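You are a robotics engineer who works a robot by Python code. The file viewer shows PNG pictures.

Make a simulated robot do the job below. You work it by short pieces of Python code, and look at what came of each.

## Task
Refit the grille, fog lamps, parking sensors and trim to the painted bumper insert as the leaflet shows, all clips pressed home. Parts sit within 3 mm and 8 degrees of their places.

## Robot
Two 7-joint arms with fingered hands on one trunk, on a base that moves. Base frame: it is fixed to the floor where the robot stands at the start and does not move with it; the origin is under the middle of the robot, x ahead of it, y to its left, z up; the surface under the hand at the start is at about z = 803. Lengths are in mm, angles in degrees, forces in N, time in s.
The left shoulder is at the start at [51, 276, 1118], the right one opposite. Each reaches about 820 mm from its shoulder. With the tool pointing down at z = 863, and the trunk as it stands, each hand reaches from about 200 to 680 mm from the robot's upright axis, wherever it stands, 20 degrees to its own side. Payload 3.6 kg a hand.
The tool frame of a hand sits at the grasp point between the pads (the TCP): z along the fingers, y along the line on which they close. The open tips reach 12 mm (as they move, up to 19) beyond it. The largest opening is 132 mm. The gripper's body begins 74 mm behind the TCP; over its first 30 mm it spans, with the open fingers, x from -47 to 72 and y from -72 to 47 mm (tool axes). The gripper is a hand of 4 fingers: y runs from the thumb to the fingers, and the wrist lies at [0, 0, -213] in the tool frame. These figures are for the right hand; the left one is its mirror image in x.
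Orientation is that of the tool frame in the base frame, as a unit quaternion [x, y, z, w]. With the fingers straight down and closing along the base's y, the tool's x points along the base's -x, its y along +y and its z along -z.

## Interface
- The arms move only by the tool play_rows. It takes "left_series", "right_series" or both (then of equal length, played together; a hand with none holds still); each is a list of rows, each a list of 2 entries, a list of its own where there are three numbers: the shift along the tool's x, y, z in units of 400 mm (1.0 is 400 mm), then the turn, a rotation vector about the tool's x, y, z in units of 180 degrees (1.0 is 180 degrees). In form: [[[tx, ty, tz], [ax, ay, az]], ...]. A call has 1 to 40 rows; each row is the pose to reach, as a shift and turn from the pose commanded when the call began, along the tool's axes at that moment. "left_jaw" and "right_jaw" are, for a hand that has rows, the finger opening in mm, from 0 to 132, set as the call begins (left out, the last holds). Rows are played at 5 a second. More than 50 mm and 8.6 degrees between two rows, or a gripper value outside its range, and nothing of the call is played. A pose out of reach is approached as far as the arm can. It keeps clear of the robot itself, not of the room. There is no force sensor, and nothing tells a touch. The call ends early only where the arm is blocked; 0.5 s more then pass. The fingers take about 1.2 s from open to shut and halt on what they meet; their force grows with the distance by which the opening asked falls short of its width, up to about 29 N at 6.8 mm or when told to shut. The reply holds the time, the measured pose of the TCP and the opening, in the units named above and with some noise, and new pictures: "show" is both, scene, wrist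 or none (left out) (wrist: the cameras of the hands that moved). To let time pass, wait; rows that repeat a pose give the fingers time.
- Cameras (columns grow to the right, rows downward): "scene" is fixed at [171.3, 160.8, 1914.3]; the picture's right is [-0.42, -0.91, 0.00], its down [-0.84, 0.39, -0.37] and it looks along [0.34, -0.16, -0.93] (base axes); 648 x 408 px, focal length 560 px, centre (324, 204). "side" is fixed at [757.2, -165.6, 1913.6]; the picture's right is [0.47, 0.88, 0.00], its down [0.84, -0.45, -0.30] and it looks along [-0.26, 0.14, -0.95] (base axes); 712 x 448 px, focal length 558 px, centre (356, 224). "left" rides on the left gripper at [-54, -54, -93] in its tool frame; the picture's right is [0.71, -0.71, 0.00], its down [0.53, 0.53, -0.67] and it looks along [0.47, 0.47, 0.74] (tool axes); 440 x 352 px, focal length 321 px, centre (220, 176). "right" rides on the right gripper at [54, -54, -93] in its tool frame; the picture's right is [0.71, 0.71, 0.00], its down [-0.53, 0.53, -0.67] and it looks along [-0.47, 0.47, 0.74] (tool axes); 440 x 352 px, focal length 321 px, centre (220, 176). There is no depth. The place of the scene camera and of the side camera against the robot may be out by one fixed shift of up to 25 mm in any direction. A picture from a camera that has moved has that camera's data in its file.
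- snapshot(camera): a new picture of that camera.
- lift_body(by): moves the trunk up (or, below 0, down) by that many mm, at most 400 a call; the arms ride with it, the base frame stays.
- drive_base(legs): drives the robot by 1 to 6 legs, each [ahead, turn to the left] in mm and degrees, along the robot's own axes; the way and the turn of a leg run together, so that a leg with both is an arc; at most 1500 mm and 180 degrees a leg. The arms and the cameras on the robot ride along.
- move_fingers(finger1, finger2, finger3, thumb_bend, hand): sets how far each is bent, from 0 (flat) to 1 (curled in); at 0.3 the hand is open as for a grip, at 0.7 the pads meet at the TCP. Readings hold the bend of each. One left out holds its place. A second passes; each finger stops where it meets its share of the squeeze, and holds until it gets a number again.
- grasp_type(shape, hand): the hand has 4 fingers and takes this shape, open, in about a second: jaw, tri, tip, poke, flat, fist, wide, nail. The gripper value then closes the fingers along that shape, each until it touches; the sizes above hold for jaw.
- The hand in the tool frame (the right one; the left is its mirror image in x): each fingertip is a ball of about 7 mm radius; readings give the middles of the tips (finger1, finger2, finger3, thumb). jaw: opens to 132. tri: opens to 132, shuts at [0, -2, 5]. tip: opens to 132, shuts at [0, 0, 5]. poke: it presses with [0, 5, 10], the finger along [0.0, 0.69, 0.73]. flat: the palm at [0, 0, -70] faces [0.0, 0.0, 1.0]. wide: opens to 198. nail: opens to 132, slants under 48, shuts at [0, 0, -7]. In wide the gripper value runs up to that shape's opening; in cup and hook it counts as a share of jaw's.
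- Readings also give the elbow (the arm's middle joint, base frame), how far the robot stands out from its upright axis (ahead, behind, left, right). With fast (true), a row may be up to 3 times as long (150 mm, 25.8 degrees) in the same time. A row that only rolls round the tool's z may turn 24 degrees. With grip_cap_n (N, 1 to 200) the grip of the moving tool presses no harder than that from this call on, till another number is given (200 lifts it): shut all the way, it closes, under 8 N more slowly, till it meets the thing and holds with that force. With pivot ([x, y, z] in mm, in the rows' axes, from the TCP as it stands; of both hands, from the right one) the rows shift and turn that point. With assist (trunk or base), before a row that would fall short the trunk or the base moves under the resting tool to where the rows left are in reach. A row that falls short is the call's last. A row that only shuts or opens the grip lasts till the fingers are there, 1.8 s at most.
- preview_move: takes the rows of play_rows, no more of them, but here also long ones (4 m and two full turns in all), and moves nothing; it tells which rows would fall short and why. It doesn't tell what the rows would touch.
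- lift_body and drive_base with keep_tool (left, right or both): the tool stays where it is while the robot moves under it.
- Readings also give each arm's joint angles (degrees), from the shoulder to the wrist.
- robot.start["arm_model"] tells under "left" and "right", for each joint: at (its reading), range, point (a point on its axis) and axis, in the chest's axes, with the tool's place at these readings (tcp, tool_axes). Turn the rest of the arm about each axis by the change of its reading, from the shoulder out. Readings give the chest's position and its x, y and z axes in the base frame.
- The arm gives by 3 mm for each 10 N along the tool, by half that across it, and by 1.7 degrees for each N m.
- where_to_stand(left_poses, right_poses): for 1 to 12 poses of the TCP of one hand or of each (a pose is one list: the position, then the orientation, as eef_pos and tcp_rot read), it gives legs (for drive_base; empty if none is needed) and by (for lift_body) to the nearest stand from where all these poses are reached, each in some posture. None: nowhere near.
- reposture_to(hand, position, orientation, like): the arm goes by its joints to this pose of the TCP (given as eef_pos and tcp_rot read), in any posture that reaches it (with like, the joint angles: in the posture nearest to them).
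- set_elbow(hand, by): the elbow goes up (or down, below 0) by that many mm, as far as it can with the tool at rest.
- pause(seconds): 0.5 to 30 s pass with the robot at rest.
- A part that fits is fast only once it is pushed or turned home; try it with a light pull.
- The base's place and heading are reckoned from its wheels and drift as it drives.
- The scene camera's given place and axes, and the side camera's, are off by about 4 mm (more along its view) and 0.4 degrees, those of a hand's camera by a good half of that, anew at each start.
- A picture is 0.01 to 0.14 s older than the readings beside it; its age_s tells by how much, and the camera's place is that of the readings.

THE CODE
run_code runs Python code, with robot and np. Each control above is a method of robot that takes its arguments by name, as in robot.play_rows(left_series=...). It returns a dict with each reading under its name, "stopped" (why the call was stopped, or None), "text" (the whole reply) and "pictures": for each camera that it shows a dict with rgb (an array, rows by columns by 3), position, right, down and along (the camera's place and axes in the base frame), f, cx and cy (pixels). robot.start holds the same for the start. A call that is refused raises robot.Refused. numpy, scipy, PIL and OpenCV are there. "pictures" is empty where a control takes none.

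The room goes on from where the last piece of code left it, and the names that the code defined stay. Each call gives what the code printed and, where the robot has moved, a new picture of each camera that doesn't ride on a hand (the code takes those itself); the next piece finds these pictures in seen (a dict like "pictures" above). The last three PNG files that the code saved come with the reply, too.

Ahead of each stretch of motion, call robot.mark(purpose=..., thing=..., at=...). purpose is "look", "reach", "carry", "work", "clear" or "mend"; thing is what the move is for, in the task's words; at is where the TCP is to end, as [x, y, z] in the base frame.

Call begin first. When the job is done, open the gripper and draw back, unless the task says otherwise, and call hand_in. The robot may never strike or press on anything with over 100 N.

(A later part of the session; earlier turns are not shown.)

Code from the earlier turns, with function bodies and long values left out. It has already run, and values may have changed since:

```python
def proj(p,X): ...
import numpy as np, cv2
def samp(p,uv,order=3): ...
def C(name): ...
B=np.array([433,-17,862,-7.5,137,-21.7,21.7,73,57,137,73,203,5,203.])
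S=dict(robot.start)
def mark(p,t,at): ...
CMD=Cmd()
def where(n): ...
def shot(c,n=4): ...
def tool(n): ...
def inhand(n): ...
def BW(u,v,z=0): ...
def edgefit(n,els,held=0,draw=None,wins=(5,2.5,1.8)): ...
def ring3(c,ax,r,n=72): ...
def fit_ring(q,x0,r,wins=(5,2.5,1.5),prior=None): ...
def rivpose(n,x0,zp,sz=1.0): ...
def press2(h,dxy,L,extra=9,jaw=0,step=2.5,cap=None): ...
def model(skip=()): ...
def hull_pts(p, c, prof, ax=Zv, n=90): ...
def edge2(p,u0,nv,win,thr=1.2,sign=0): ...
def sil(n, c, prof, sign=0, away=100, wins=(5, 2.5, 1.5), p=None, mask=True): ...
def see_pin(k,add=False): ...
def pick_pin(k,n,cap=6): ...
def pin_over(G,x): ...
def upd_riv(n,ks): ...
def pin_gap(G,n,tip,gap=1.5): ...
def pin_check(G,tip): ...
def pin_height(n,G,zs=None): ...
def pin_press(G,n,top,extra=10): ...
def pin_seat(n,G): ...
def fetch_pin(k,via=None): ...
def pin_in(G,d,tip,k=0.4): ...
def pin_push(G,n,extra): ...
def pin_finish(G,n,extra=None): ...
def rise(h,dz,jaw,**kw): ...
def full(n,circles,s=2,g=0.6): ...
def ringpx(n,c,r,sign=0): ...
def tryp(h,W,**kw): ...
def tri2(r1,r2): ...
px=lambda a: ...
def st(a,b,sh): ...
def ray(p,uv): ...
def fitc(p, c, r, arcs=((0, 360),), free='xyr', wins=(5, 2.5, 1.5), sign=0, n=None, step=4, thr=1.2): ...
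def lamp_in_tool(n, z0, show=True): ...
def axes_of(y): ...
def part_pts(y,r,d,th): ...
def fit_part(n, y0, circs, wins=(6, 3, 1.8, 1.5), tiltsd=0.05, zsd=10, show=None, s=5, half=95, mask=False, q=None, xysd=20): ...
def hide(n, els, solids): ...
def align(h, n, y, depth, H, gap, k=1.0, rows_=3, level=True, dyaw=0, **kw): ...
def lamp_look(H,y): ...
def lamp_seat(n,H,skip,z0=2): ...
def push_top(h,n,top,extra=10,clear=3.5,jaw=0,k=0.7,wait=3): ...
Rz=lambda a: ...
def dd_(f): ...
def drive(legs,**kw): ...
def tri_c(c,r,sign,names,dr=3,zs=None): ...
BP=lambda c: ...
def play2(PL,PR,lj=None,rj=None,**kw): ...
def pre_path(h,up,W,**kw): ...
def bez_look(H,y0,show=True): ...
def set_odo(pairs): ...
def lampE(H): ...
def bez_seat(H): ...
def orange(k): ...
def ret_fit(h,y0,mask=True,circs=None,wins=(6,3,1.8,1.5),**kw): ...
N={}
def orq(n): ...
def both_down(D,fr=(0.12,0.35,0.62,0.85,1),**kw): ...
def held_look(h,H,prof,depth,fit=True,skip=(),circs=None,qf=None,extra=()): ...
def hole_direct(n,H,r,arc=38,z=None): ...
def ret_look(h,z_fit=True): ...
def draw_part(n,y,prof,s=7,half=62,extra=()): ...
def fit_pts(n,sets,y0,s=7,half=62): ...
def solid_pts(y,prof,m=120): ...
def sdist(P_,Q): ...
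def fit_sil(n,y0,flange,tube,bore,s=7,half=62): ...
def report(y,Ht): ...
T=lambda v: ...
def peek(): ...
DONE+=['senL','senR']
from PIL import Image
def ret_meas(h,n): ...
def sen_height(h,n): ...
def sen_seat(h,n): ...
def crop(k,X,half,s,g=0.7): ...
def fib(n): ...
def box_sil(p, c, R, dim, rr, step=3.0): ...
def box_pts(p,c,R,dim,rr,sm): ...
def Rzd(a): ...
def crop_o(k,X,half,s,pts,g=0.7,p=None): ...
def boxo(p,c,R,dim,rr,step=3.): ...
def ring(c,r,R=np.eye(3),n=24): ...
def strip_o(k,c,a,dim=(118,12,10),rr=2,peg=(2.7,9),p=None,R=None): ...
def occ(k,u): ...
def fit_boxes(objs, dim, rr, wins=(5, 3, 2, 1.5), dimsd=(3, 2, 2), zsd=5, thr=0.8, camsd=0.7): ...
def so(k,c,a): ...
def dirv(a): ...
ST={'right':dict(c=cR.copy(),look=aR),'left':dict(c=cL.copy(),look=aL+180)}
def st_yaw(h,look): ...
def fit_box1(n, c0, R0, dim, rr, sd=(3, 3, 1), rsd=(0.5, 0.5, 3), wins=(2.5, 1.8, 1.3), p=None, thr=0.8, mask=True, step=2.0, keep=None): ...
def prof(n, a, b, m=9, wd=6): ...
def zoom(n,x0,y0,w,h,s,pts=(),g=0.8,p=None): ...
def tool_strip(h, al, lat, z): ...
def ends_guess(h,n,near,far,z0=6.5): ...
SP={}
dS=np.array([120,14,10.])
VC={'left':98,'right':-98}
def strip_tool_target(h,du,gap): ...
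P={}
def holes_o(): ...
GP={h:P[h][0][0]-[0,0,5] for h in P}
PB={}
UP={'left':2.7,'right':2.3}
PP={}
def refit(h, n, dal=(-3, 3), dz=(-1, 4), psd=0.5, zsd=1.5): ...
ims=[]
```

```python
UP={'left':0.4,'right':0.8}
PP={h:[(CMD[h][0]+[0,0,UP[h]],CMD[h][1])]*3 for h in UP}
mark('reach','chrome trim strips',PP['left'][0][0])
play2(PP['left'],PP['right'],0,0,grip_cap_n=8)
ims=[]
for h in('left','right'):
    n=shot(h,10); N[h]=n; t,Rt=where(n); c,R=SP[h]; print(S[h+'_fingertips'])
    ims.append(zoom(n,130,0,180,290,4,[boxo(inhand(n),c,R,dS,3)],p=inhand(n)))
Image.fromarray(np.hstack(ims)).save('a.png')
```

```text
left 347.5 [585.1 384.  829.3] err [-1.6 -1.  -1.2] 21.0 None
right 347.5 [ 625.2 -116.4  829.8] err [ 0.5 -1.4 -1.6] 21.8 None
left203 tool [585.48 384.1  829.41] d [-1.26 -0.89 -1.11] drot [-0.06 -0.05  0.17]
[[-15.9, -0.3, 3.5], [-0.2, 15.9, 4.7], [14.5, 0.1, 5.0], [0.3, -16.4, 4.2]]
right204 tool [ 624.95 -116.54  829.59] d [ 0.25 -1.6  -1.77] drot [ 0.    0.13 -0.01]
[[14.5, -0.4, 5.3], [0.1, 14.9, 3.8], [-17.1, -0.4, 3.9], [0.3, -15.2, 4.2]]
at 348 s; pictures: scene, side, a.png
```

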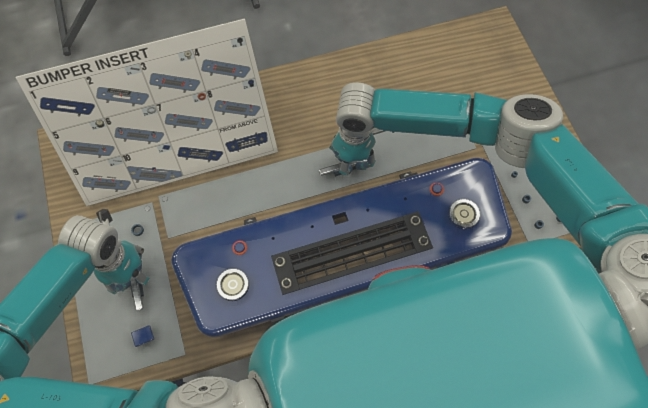

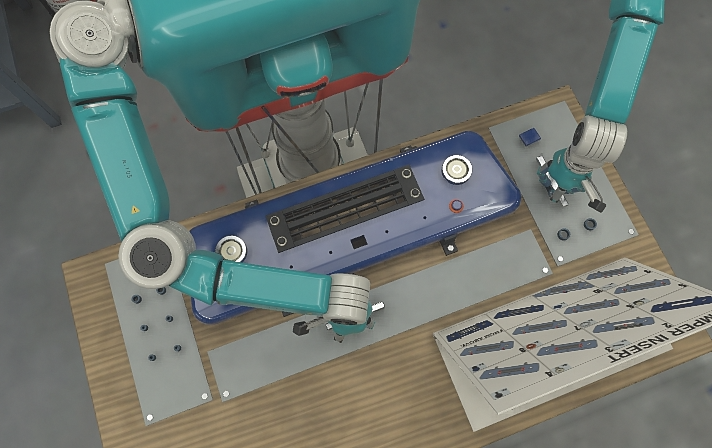

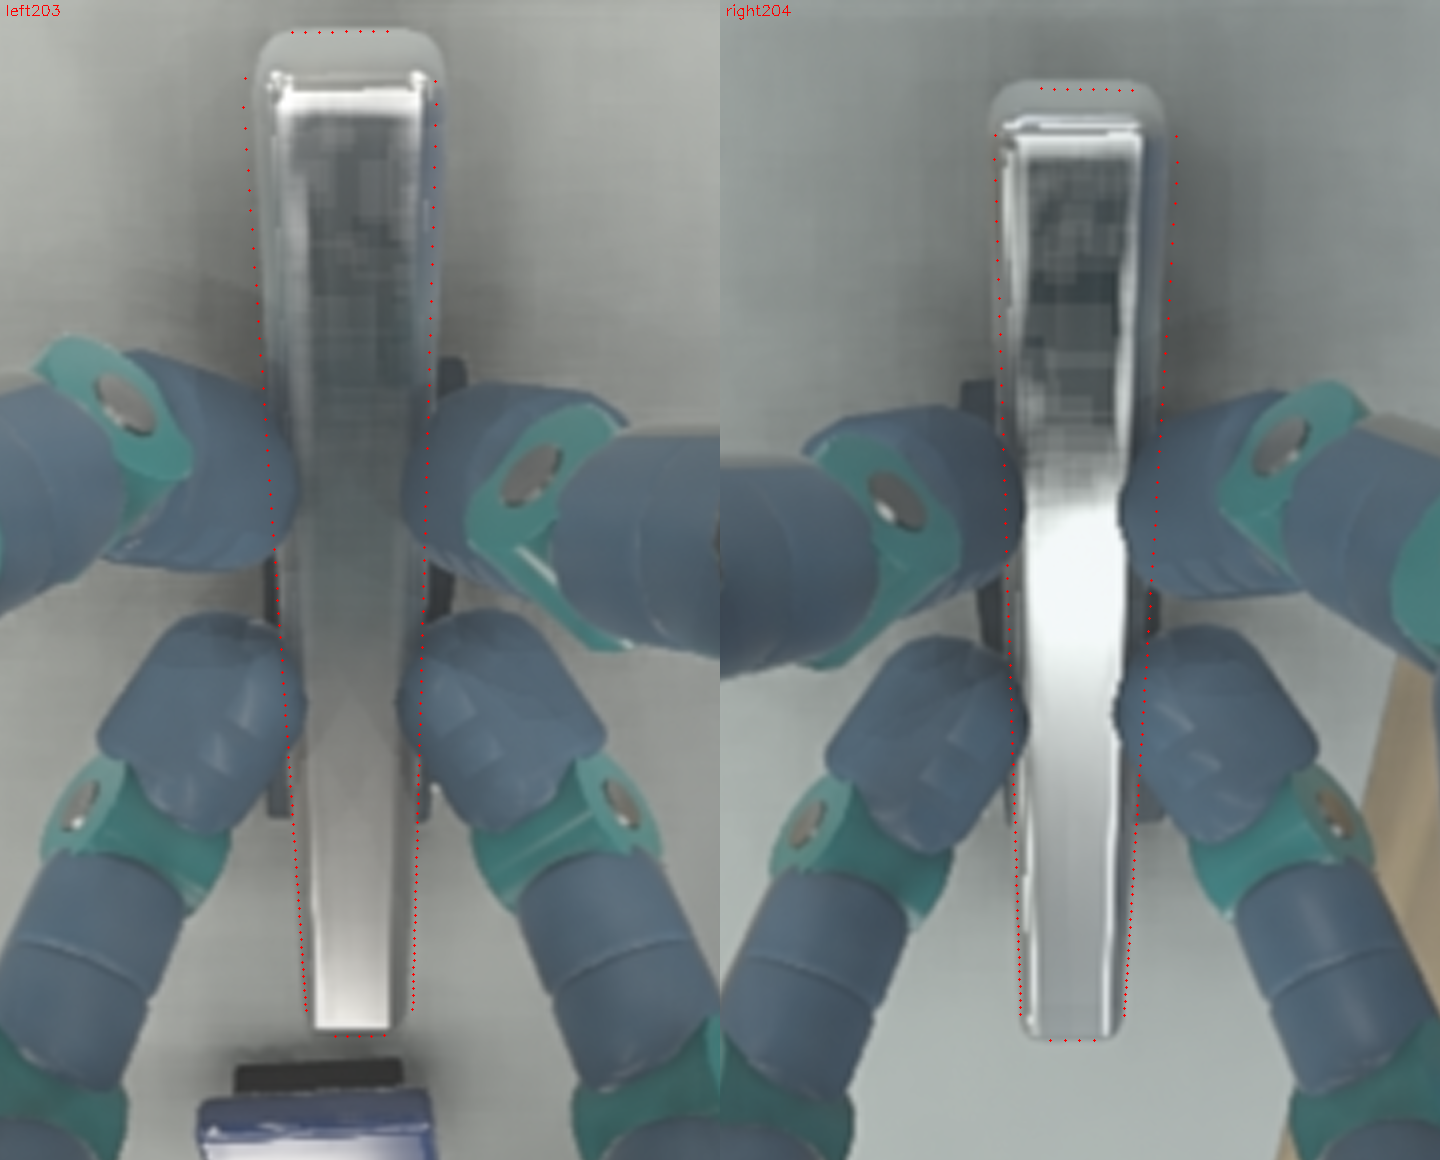

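```python
mark('carry','chrome trim strips',strip_tool_target('left',0,-8)[0])
PP={h:[(CMD[h][0]+[0,0,z],CMD[h][1]) for z in(3,8,13)] for h in UP}
play2(PP['left'],PP['right'])
ims=[]
for h in('left','right'):
    n=shot(h,10); N[h]=n; t,Rt=where(n); c,R=SP[h]; print(S[h+'_fingertips'])
    ims.append(zoom(n,130,0,180,290,4,[boxo(inhand(n),c,R,dS,3)],p=inhand(n)))
Image.fromarray(np.hstack(ims)).save('a.png')
```

```text
left 348.5 [585.  385.8 842.3] err [-1.7  0.8 -1.2] 21.1 None
right 348.5 [ 624.3 -116.8  843. ] err [-0.4 -1.8 -1.4] 21.8 None
left205 tool [585.01 385.5  842.77] d [-1.72  0.51 -0.75] drot [-0.01 -0.04  0.15]
[[-15.9, -0.3, 3.5], [-0.2, 15.9, 4.7], [14.5, 0.1, 5.0], [0.3, -16.4, 4.2]]
right206 tool [ 624.36 -116.73  843.16] d [-0.34 -1.8  -1.2 ] drot [-0.05  0.04  0.  ]
[[14.5, -0.4, 5.3], [0.1, 14.9, 3.8], [-17.1, -0.4, 3.9], [0.3, -15.2, 4.2]]
at 348 s; pictures: scene, side, a.png
```

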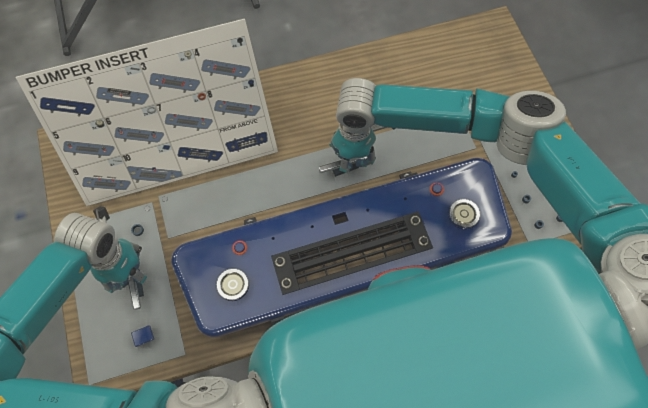

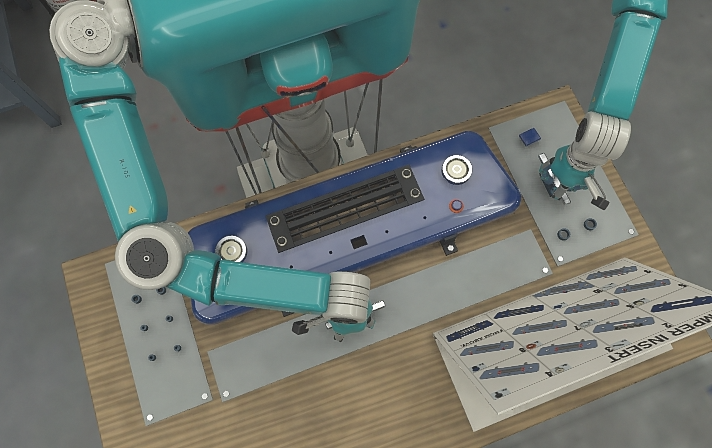

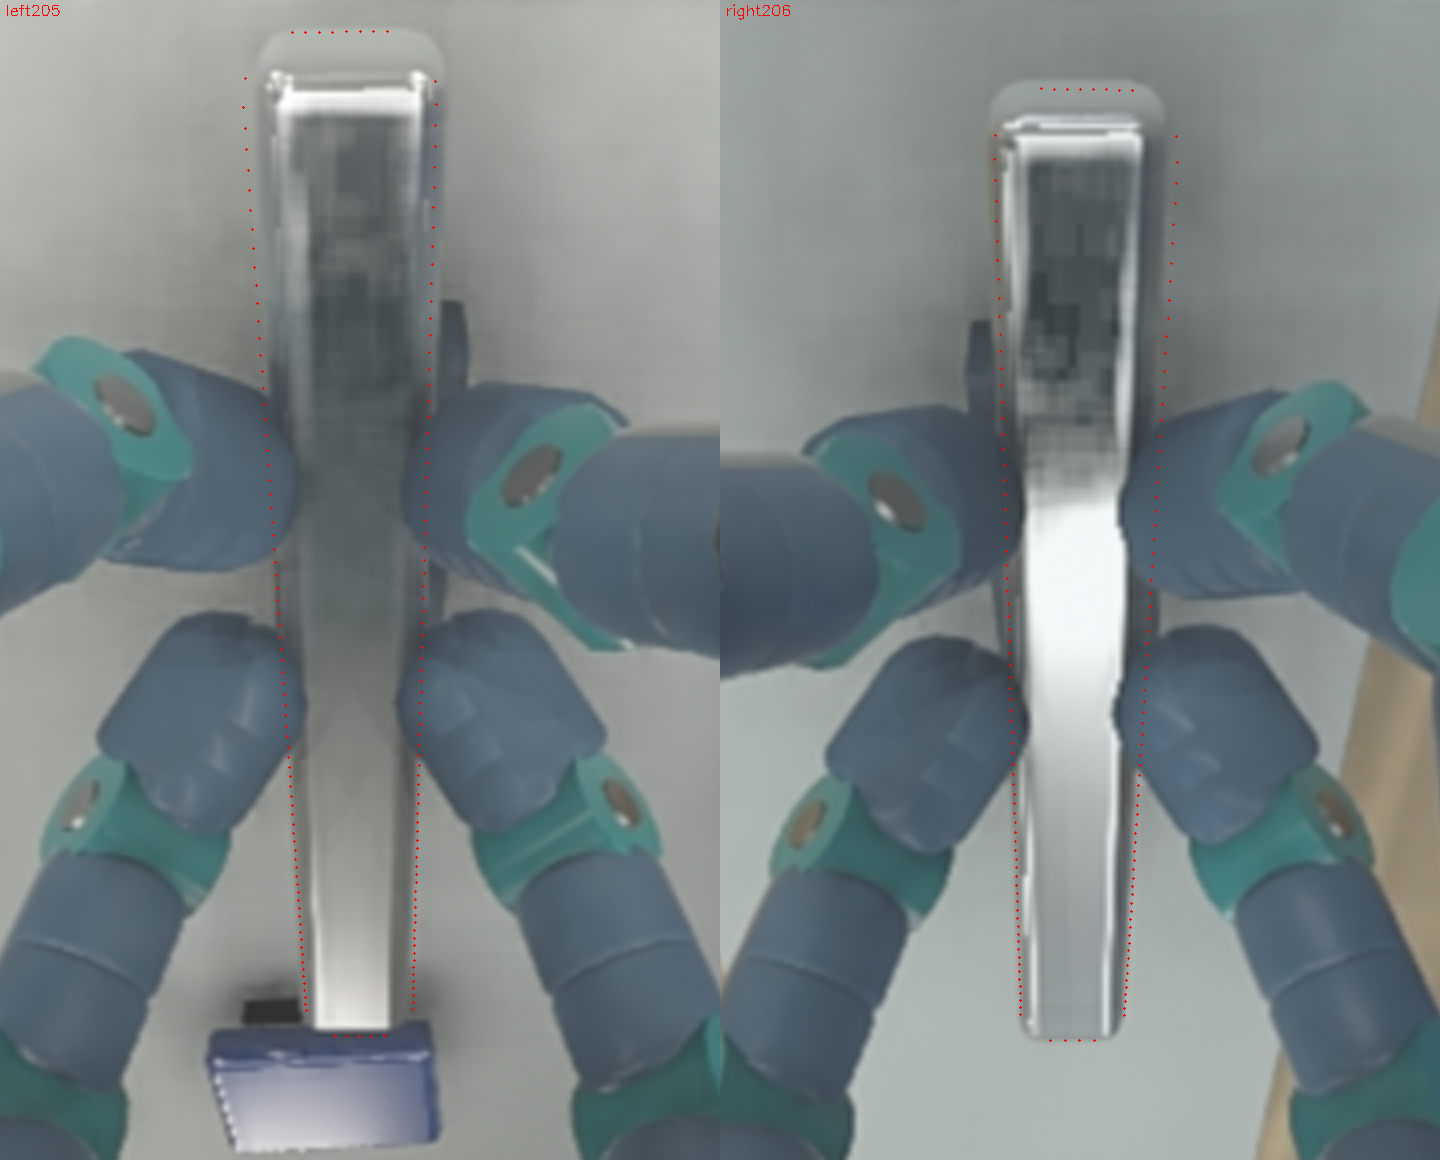

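```python
for h,near,far in(('left',(217.75,7),(218,258.2)),('right',(219.25,20),(217.75,259.8))):
    n=N[h]; c,R=ends_guess(h,n,np.array(near),np.array(far),9); c,R,pts=fit_box1(n,c,R,dS,3,sd=(2,2,0.7),rsd=(0.1,0.2,2),wins=(1.5,1.2),p=inhand(n)); SP[h]=(c,R); print(c.round(2))
def tow_o(d=np.zeros(3)):
    Q=[BW(u,v,0) for u,v in((63.75,-14.2),(84.25,-14.2),(84.25,14.2),(63.75,14.2))]
    return np.vstack([np.linspace(Q[i],Q[(i+1)%4],10) for i in range(4)])+d
ims=[]
for n,sg in(('left195',1),('right196',-1)):
    ims.append(np.hstack([crop_o(n,BW(74,v*sg,0),20,11,[holes_o(),tow_o()],g=0.45) for v in(138,58,0,-58)]))
Image.fromarray(np.vstack(ims)).save('a.png')
Image.fromarray(np.hstack([full('left195',[],2),full('right196',[],2)])).save('b.png')
```

```text
guess [12.27  0.39  8.97 -0.08]
left205 box d [ 0.13  0.23 -0.53] rot [-0.    0.06  0.17] sd [0.13 0.05 0.29] [0.1  0.17 0.06] n 156 med 0.03 0.19
[9.21 8.33 9.51]
guess [12.64 -0.64  8.25 -0.52]
right206 box d [ 0.18 -0.01 -0.6 ] rot [-0.    0.01  0.02] sd [0.17 0.05 0.5 ] [0.1  0.2  0.07] n 132 med 0.12 0.17
[-9.53  8.61  8.85]
at 348 s; pictures: a.png, b.png
```

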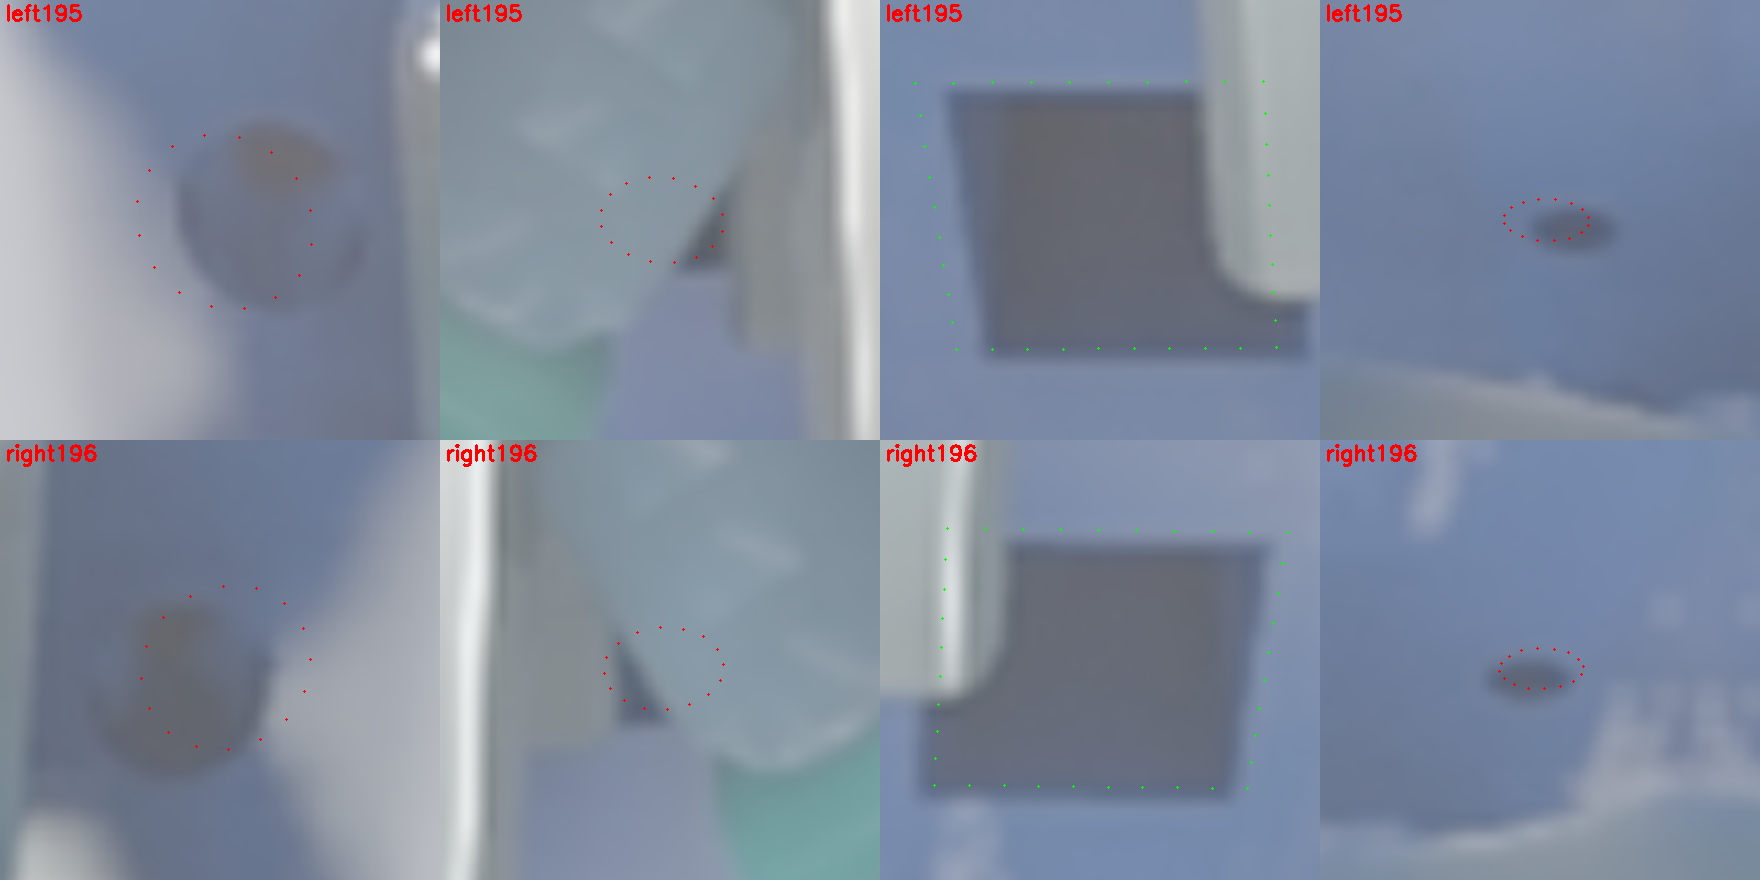

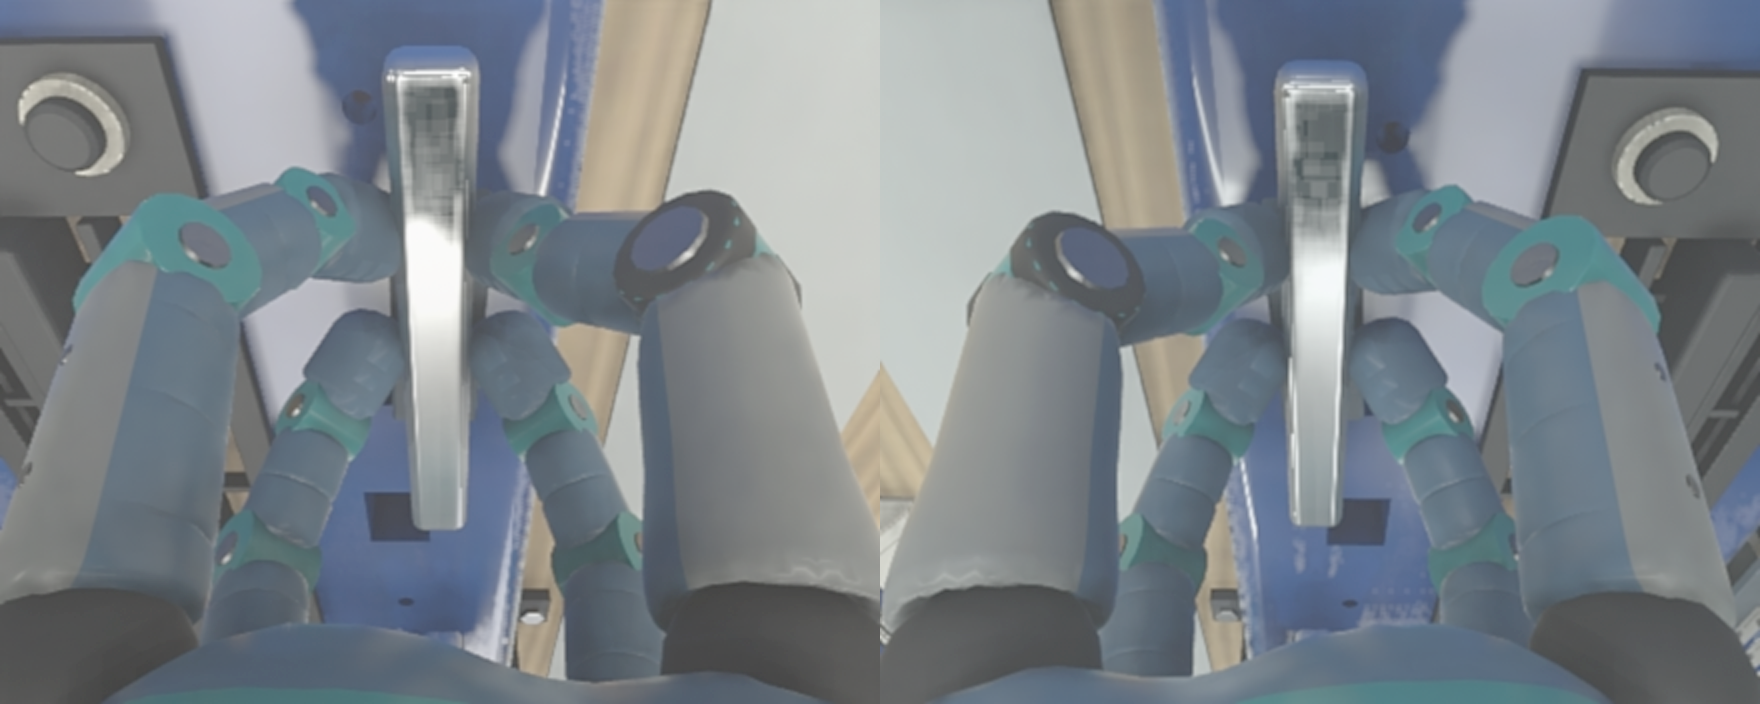

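```python
def strip_sol(c,R): return [(c+R@[a,0,0],10.5) for a in np.arange(-54,55,4.)]
ims=[];big=[]
for h,n,sg in(('left','left195',1),('right','right196',-1)):
    c,R=SP[h]; t0=tool(n)[0].copy()
    im=edgefit(n,hide(n,model(DONE),strip_sol(c-[0,0,2.5],R)),0); big.append(im); print(tool(n)[0]-t0)
    ims.append(np.hstack([crop_o(n,BW(74,v*sg,0),20,11,[holes_o(),tow_o()],g=0.45) for v in(138,58,0,-58)]))
    v=fitc(C(n),BW(74,138*sg,0),3.3,((0,360),),'xyr',(3,2,1.5),step=8,thr=0.5); print('near hole',Rzd(B[3]).T@(v[0][:3]-BW(74,138*sg,0)),v)
Image.fromarray(np.vstack(ims)).save('a.png'); Image.fromarray(np.hstack(big)).save('b.png')
```

```text
edgefit left195 pn [-1.43 -0.41 -1.01  0.02  0.04 -0.13] sd [0.19 0.1  0.22] n 150 good 120 rms 0.2
[-1.65 -0.36 -1.03]
near hole [ 0.25 -0.07  0.  ] (array([526.2 , 103.34, 860.08,   3.34]), 44, 0.12)
edgefit right196 pn [-1.21 -0.62 -0.09 -0.07  0.05 -0.04] sd [0.2  0.1  0.23] n 155 good 120 rms 0.24
[-1.24 -0.75 -0.19]
near hole [ 0.44 -0.04  0.  ] (array([ 490.23, -170.27,  860.08,    3.35]), 41, 0.09)
at 348 s; pictures: a.png
```

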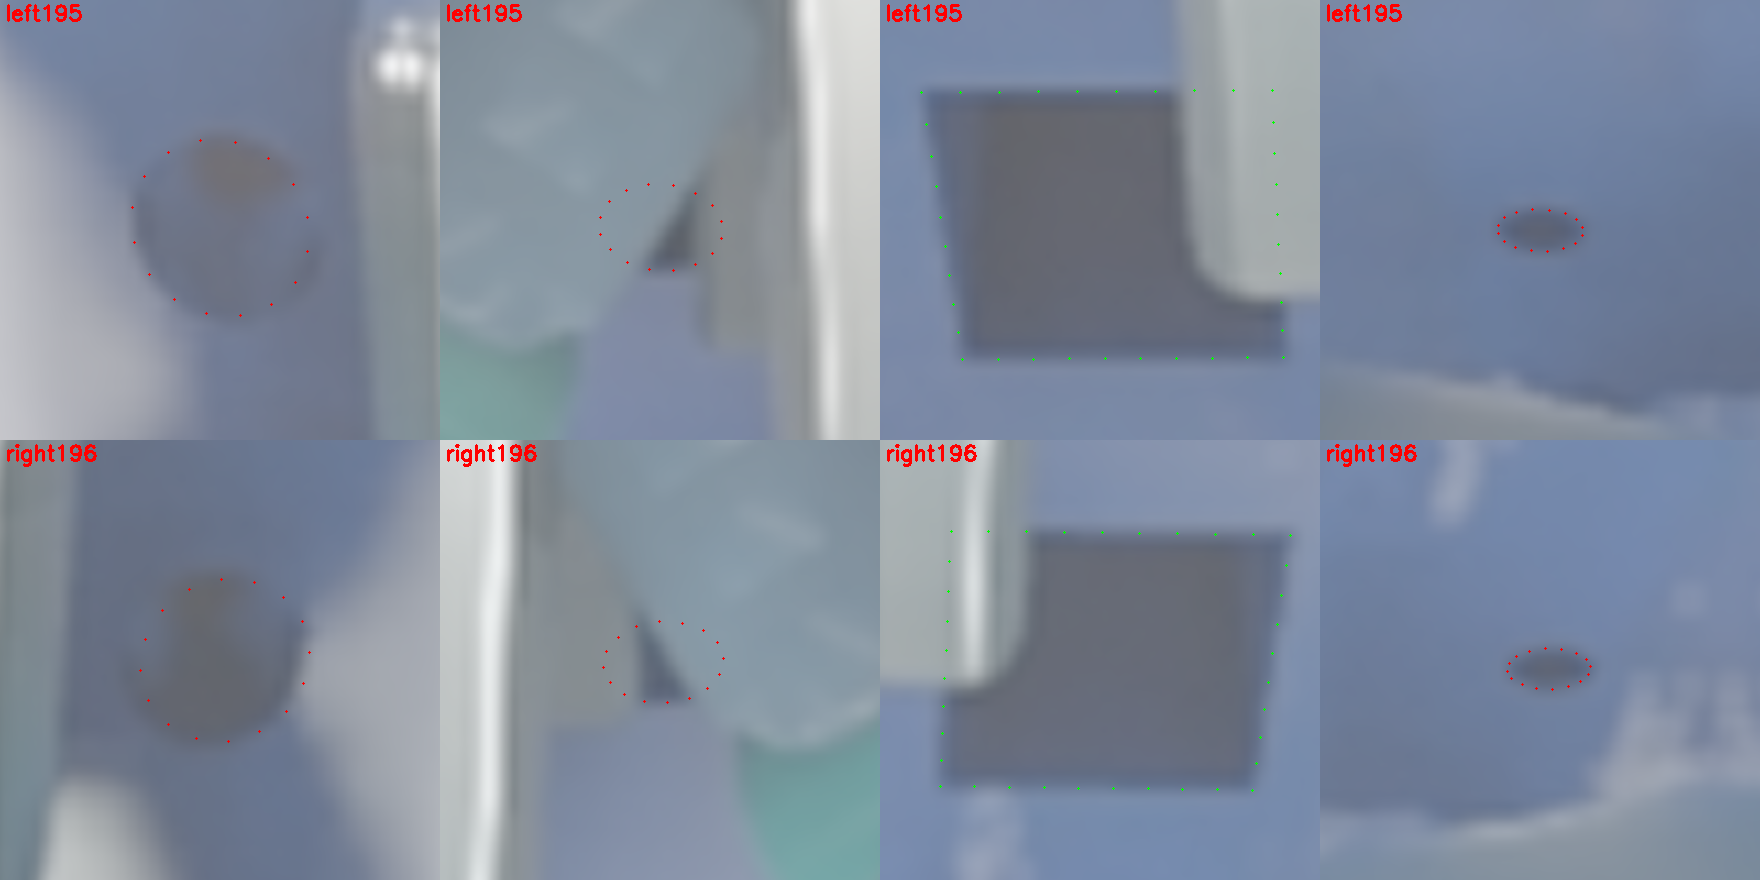

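```python
BIAS={'left':np.array([1.85,1.9,0.9]),'right':np.array([1.35,1.6,1.8])}; DU={'left':0.15,'right':0.3}
P={}
for h in('left','right'):
    p0,R0=CMD[h]; tg,yw=strip_tool_target(h,DU[h],5); tg=tg+BIAS[h]; y0=ST[h]['yaw']
    W=[(np.r_[p0[:2],906.],y0),(np.r_[tg[:2],906.],yw),(tg,yw)]
    P[h]=pre_path(h,[],W,rad=30); print(h,tg,yw,len(P[h]),np.array([p for p,_ in P[h]]).round(0).tolist())
play2(P['left'],P['right'])
def strip_look(h,fit=True,skip=()):
    n=shot(h,10); N[h]=n; where(n); q=inhand(n); c,R=SP[h]; pts=[]
    c1,R1,pts=fit_box1(n,c,R,dS,3,sd=(1,1,0.5),rsd=(0.1,0.3,1),wins=(2,1.5,1.2),p=q)
    if fit: c,R=c1,R1
    edgefit(n,hide(n,model(DONE+list(skip)),strip_sol(c,R)),0); t,Rt=tool(n); Q=Rzd(B[3]); sg=1 if h=='left' else -1
    E=[Q.T@(BW(74+DU[h],VC[h]+sg*-s_*40,0)-(t+Rt@(c+R@[s_*40,0,-13]))) for s_ in(-1,1)]
    print(h,'hole - peg (u,v,z): near',E[0].round(2),'far',E[1].round(2),S[h+'_fingertips'])
    d=Q@((E[0]+E[1])/2); dyaw=np.degrees(sg*(E[1][0]-E[0][0])/80)
    return (c,R),d,dyaw,zoom(n,130,0,180,320,4,pts+[(np.vstack([holes_o(),tow_o()])-t)@Rt],p=q)
ims=[];RES={}
for h in('left','right'):
    RES[h]=strip_look(h); print(RES[h][1:3]); ims.append(RES[h][3])
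Image.fromarray(np.hstack(ims)).save('a.png')
```

```text
left [523.75  78.05 888.49] 217.3809432027033 17 [[587.0, 385.0, 859.0], [586.0, 382.0, 891.0], [581.0, 356.0, 906.0], [575.0, 329.0, 906.0], [570.0, 302.0, 906.0], [564.0, 275.0, 906.0], [559.0, 248.0, 906.0], [553.0, 221.0, 906.0], [547.0, 193.0, 906.0], [542.0, 166.0, 906.0], [536.0, 139.0, 906.0], [531.0, 112.0, 906.0], [527.0, 94.0, 905.0], [525.0, 84.0, 903.0], [524.0, 79.0, 900.0], [524.0, 78.0, 894.0], [524.0, 78.0, 888.0]]
right [ 494.47 -141.61  888.73] 127.96927158887357 9 [[625.0, -115.0, 860.0], [622.0, -115.0, 891.0], [587.0, -123.0, 906.0], [547.0, -131.0, 906.0], [519.0, -137.0, 906.0], [502.0, -140.0, 904.0], [496.0, -141.0, 900.0], [494.0, -142.0, 895.0], [494.0, -142.0, 889.0]]
left 352.3 [524.3  78.  887.6] err [ 0.5 -0.1 -0.9] 20.8 None
right 352.3 [ 492.9 -143.   888. ] err [-1.5 -1.3 -0.7] 22.3 None
left207 tool [523.52  77.77 888.23] d [-0.23 -0.28 -0.26] drot [ 0.03  0.01 -0.15]
left207 box d [-0.06 -0.05  0.15] rot [0.   0.09 0.12] sd [0.14 0.05 0.32] [0.1  0.23 0.06] n 164 med -0.12 0.19
edgefit left207 pn [-1.23 -0.96 -0.75 -0.02  0.04 -0.19] sd [0.19 0.1  0.25] n 130 good 101 rms 0.2
left hole - peg (u,v,z): near [-0.01 -0.77 -5.18] far [ 0.3  -0.77 -4.97] [[-15.9, -0.3, 3.5], [-0.2, 15.9, 4.7], [14.5, 0.1, 5.0], [-0.6, -15.2, 4.1]]
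(array([ 0.04, -0.78, -5.08]), np.float64(0.22170469759144126))
right208 tool [ 493.12 -143.34  887.66] d [-1.35 -1.73 -1.07] drot [-0.18  0.22 -0.  ]
right208 box d [0.06 0.01 0.37] rot [-0.   -0.14 -0.11] sd [0.14 0.04 0.3 ] [0.1  0.22 0.06] n 137 med -0.09 0.11
edgefit right208 pn [-0.78 -0.43 -0.26 -0.07  0.05 -0.11] sd [0.21 0.11 0.25] n 138 good 92 rms 0.22
right hole - peg (u,v,z): near [ 0.84  0.81 -5.78] far [ 0.53  0.81 -5.56] [[15.4, -0.7, 4.4], [0.1, 14.9, 3.8], [-16.2, 0.2, 3.9], [0.3, -15.2, 4.2]]
(array([ 0.78,  0.72, -5.67]), np.float64(0.22015020128178936))
at 352 s; pictures: scene, side, a.png
```

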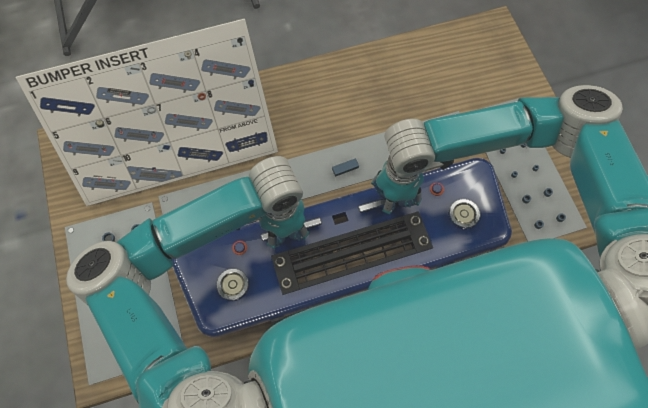

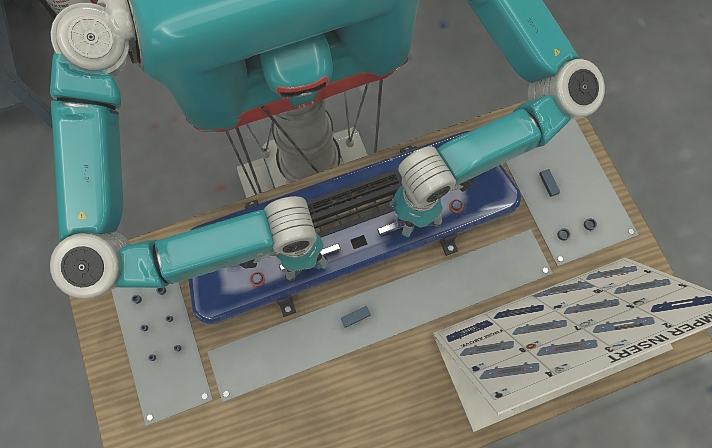

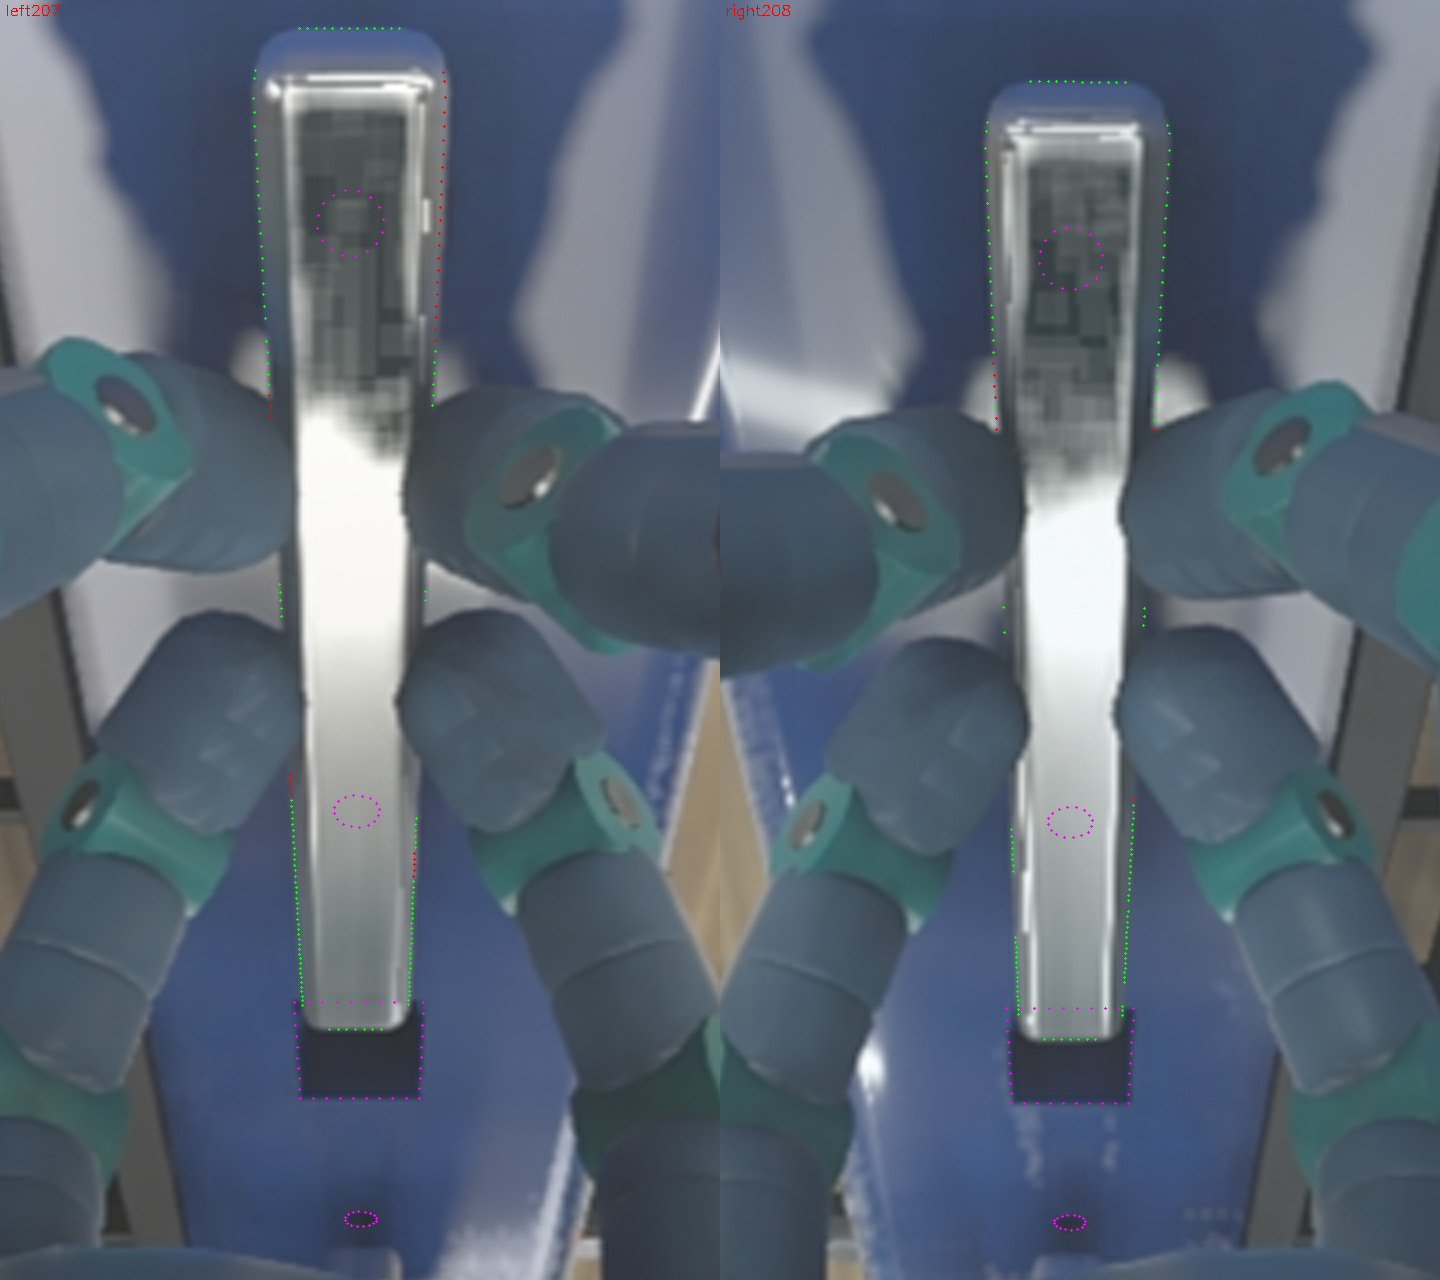

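```python
def both_adj(D,fr=(0.35,0.75,1),**kw):
    P={}
    for h,(d,dy) in D.items():
        p0,R0=CMD[h]; P[h]=[]
        for f in fr:
            g=min(1,f*3+0.2); Q=Rzd(dy*g); cw=R0@SP[h][0]
            P[h].append((p0+np.r_[np.array(d[:2])*g,d[2]*f]+cw-Q@cw,Q@R0))
    return play2(P['left'],P['right'],**kw)
for h in RES: SP[h]=RES[h][0]
both_adj({h:(np.r_[RES[h][1][:2]*0.7,RES[h][1][2]+1.7],0.2) for h in RES})
ims=[]
for h in('left','right'):
    RES[h]=strip_look(h); print(RES[h][1:3]); ims.append(RES[h][3])
Image.fromarray(np.hstack(ims)).save('a.png')
```

```text
left 353.4 [523.9  77.5 883.6] err [ 0.1 -0.  -1.5] 20.8 None
right 353.4 [ 494.2 -142.6  883.8] err [-0.8 -1.4 -1. ] 21.7 None
left209 tool [523.6   76.94 884.19] d [-0.14 -0.56 -0.92] drot [0.05 0.23 0.1 ]
left209 box d [-0.07  0.02  0.15] rot [ 0.   0.1 -0. ] sd [0.14 0.04 0.31] [0.1  0.23 0.06] n 165 med -0.1 0.12
edgefit left209 pn [-1.28 -0.84  0.09 -0.07  0.04 -0.16] sd [0.19 0.11 0.23] n 118 good 97 rms 0.21
left hole - peg (u,v,z): near [ 0.13 -0.05 -2.23] far [-0.23 -0.05 -1.97] [[-15.9, -0.3, 3.5], [-0.2, 15.9, 4.7], [14.5, 0.1, 5.0], [-0.6, -15.2, 4.1]]
(array([-0.06, -0.05, -2.1 ]), np.float64(-0.2573957510034053))
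right210 tool [ 494.46 -143.05  883.45] d [-0.61 -1.93 -1.31] drot [-0.2   0.23 -0.19]
right210 box d [-0.    0.06 -0.1 ] rot [-0.    0.1   0.02] sd [0.14 0.04 0.3 ] [0.1  0.22 0.05] n 139 med 0.0 0.1
edgefit right210 pn [-0.78 -0.33  0.32 -0.03  0.04 -0.04] sd [0.2  0.11 0.24] n 125 good 86 rms 0.19
right hole - peg (u,v,z): near [-0.33  0.2  -2.15] far [-0.49  0.2  -1.83] [[15.4, -0.7, 4.4], [-0.1, 16.0, 5.7], [-16.2, 0.2, 3.9], [0.3, -15.2, 4.2]]
(array([-0.38,  0.25, -1.99]), np.float64(0.1157887143054406))
at 353 s; pictures: scene, side, a.png
```

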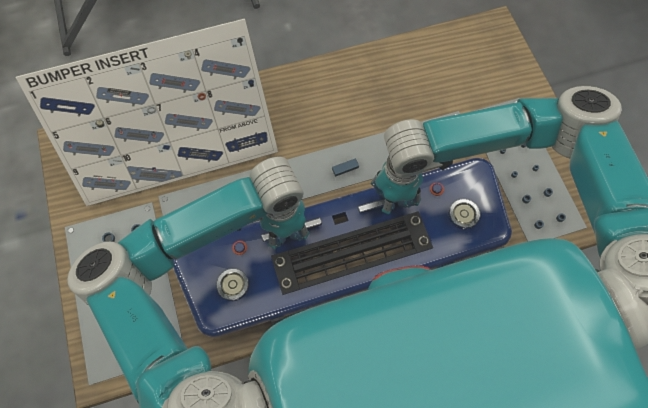

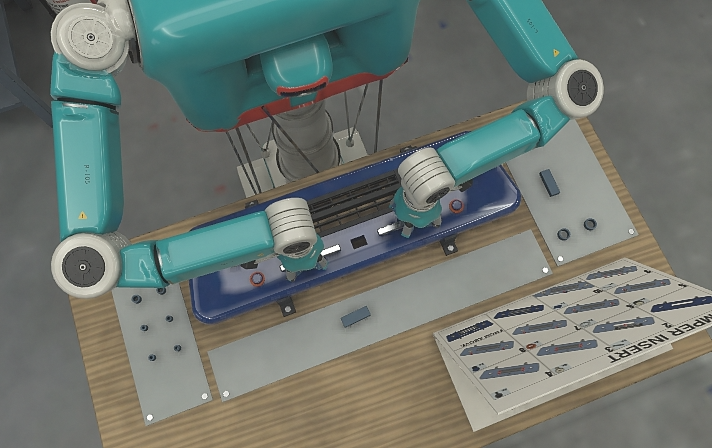

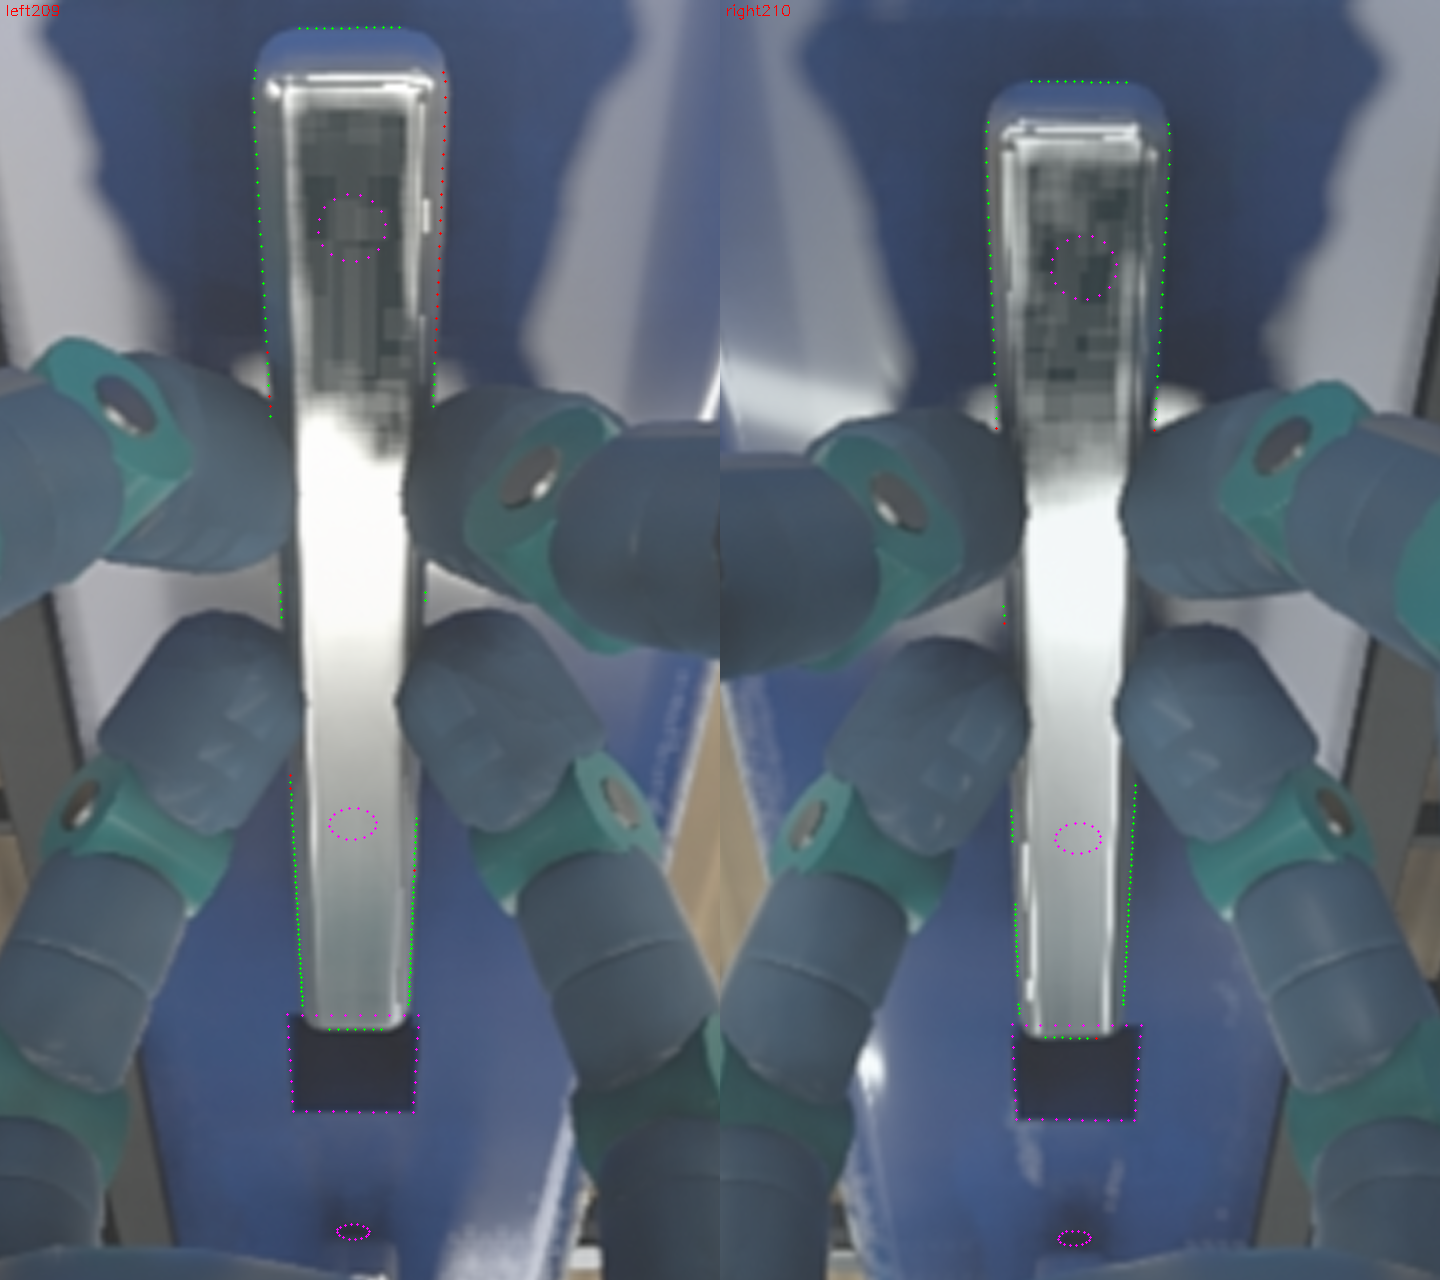

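```python
both_adj({'left':(np.r_[0,0,-7.8],-0.08),'right':(np.r_[-0.15,0.1,-7.8],0.0)},fr=(0.15,0.35,0.6,0.85,1))
ims=[]
for h in('left','right'):
    RES[h]=strip_look(h); print(RES[h][1:3]); ims.append(RES[h][3])
Image.fromarray(np.hstack(ims)).save('a.png')
```

```text
left 354.9 [523.2  77.1 876.3] err [-0.6 -0.4 -1. ] 20.8 None
right 354.9 [ 493.9 -143.5  874.2] err [-1.  -2.4 -2.8] 21.5 None
left211 tool [522.94  76.57 877.1 ] d [-0.81 -0.94 -0.21] drot [0.01 0.09 0.16]
left211 box d [-0.03 -0.02  0.11] rot [-0.    0.17 -0.1 ] sd [0.14 0.05 0.33] [0.1  0.24 0.06] n 163 med -0.11 0.15
edgefit left211 pn [-0.84 -0.87 -0.7  -0.03  0.02 -0.15] sd [0.18 0.1  0.24] n 126 good 94 rms 0.2
left hole - peg (u,v,z): near [0.15 0.32 5.67] far [-0.05  0.32  6.07] [[-15.9, -0.3, 3.5], [-0.2, 15.9, 4.7], [14.5, 0.1, 5.0], [-0.6, -15.2, 4.1]]
(array([0.09, 0.31, 5.87]), np.float64(-0.1409296773688955))
right212 tool [ 494.12 -142.8   874.47] d [-0.8  -1.78 -2.49] drot [-0.32  0.28 -0.19]
right212 box d [ 0.29  0.09 -0.26] rot [0.   0.09 0.1 ] sd [0.15 0.04 0.3 ] [0.1  0.22 0.06] n 141 med 0.01 0.11
edgefit right212 pn [-1.   -0.5   0.23 -0.01  0.04 -0.  ] sd [0.19 0.1  0.22] n 126 good 101 rms 0.22
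right hole - peg (u,v,z): near [ 0.25 -0.12  6.99] far [ 0.25 -0.12  7.45] [[15.4, -0.7, 4.4], [-0.1, 16.0, 5.7], [-16.2, 0.2, 3.9], [0.3, -15.2, 4.2]]
(array([ 0.23, -0.15,  7.22]), np.float64(0.0008971258014786712))
at 355 s; pictures: scene, side, a.png
```

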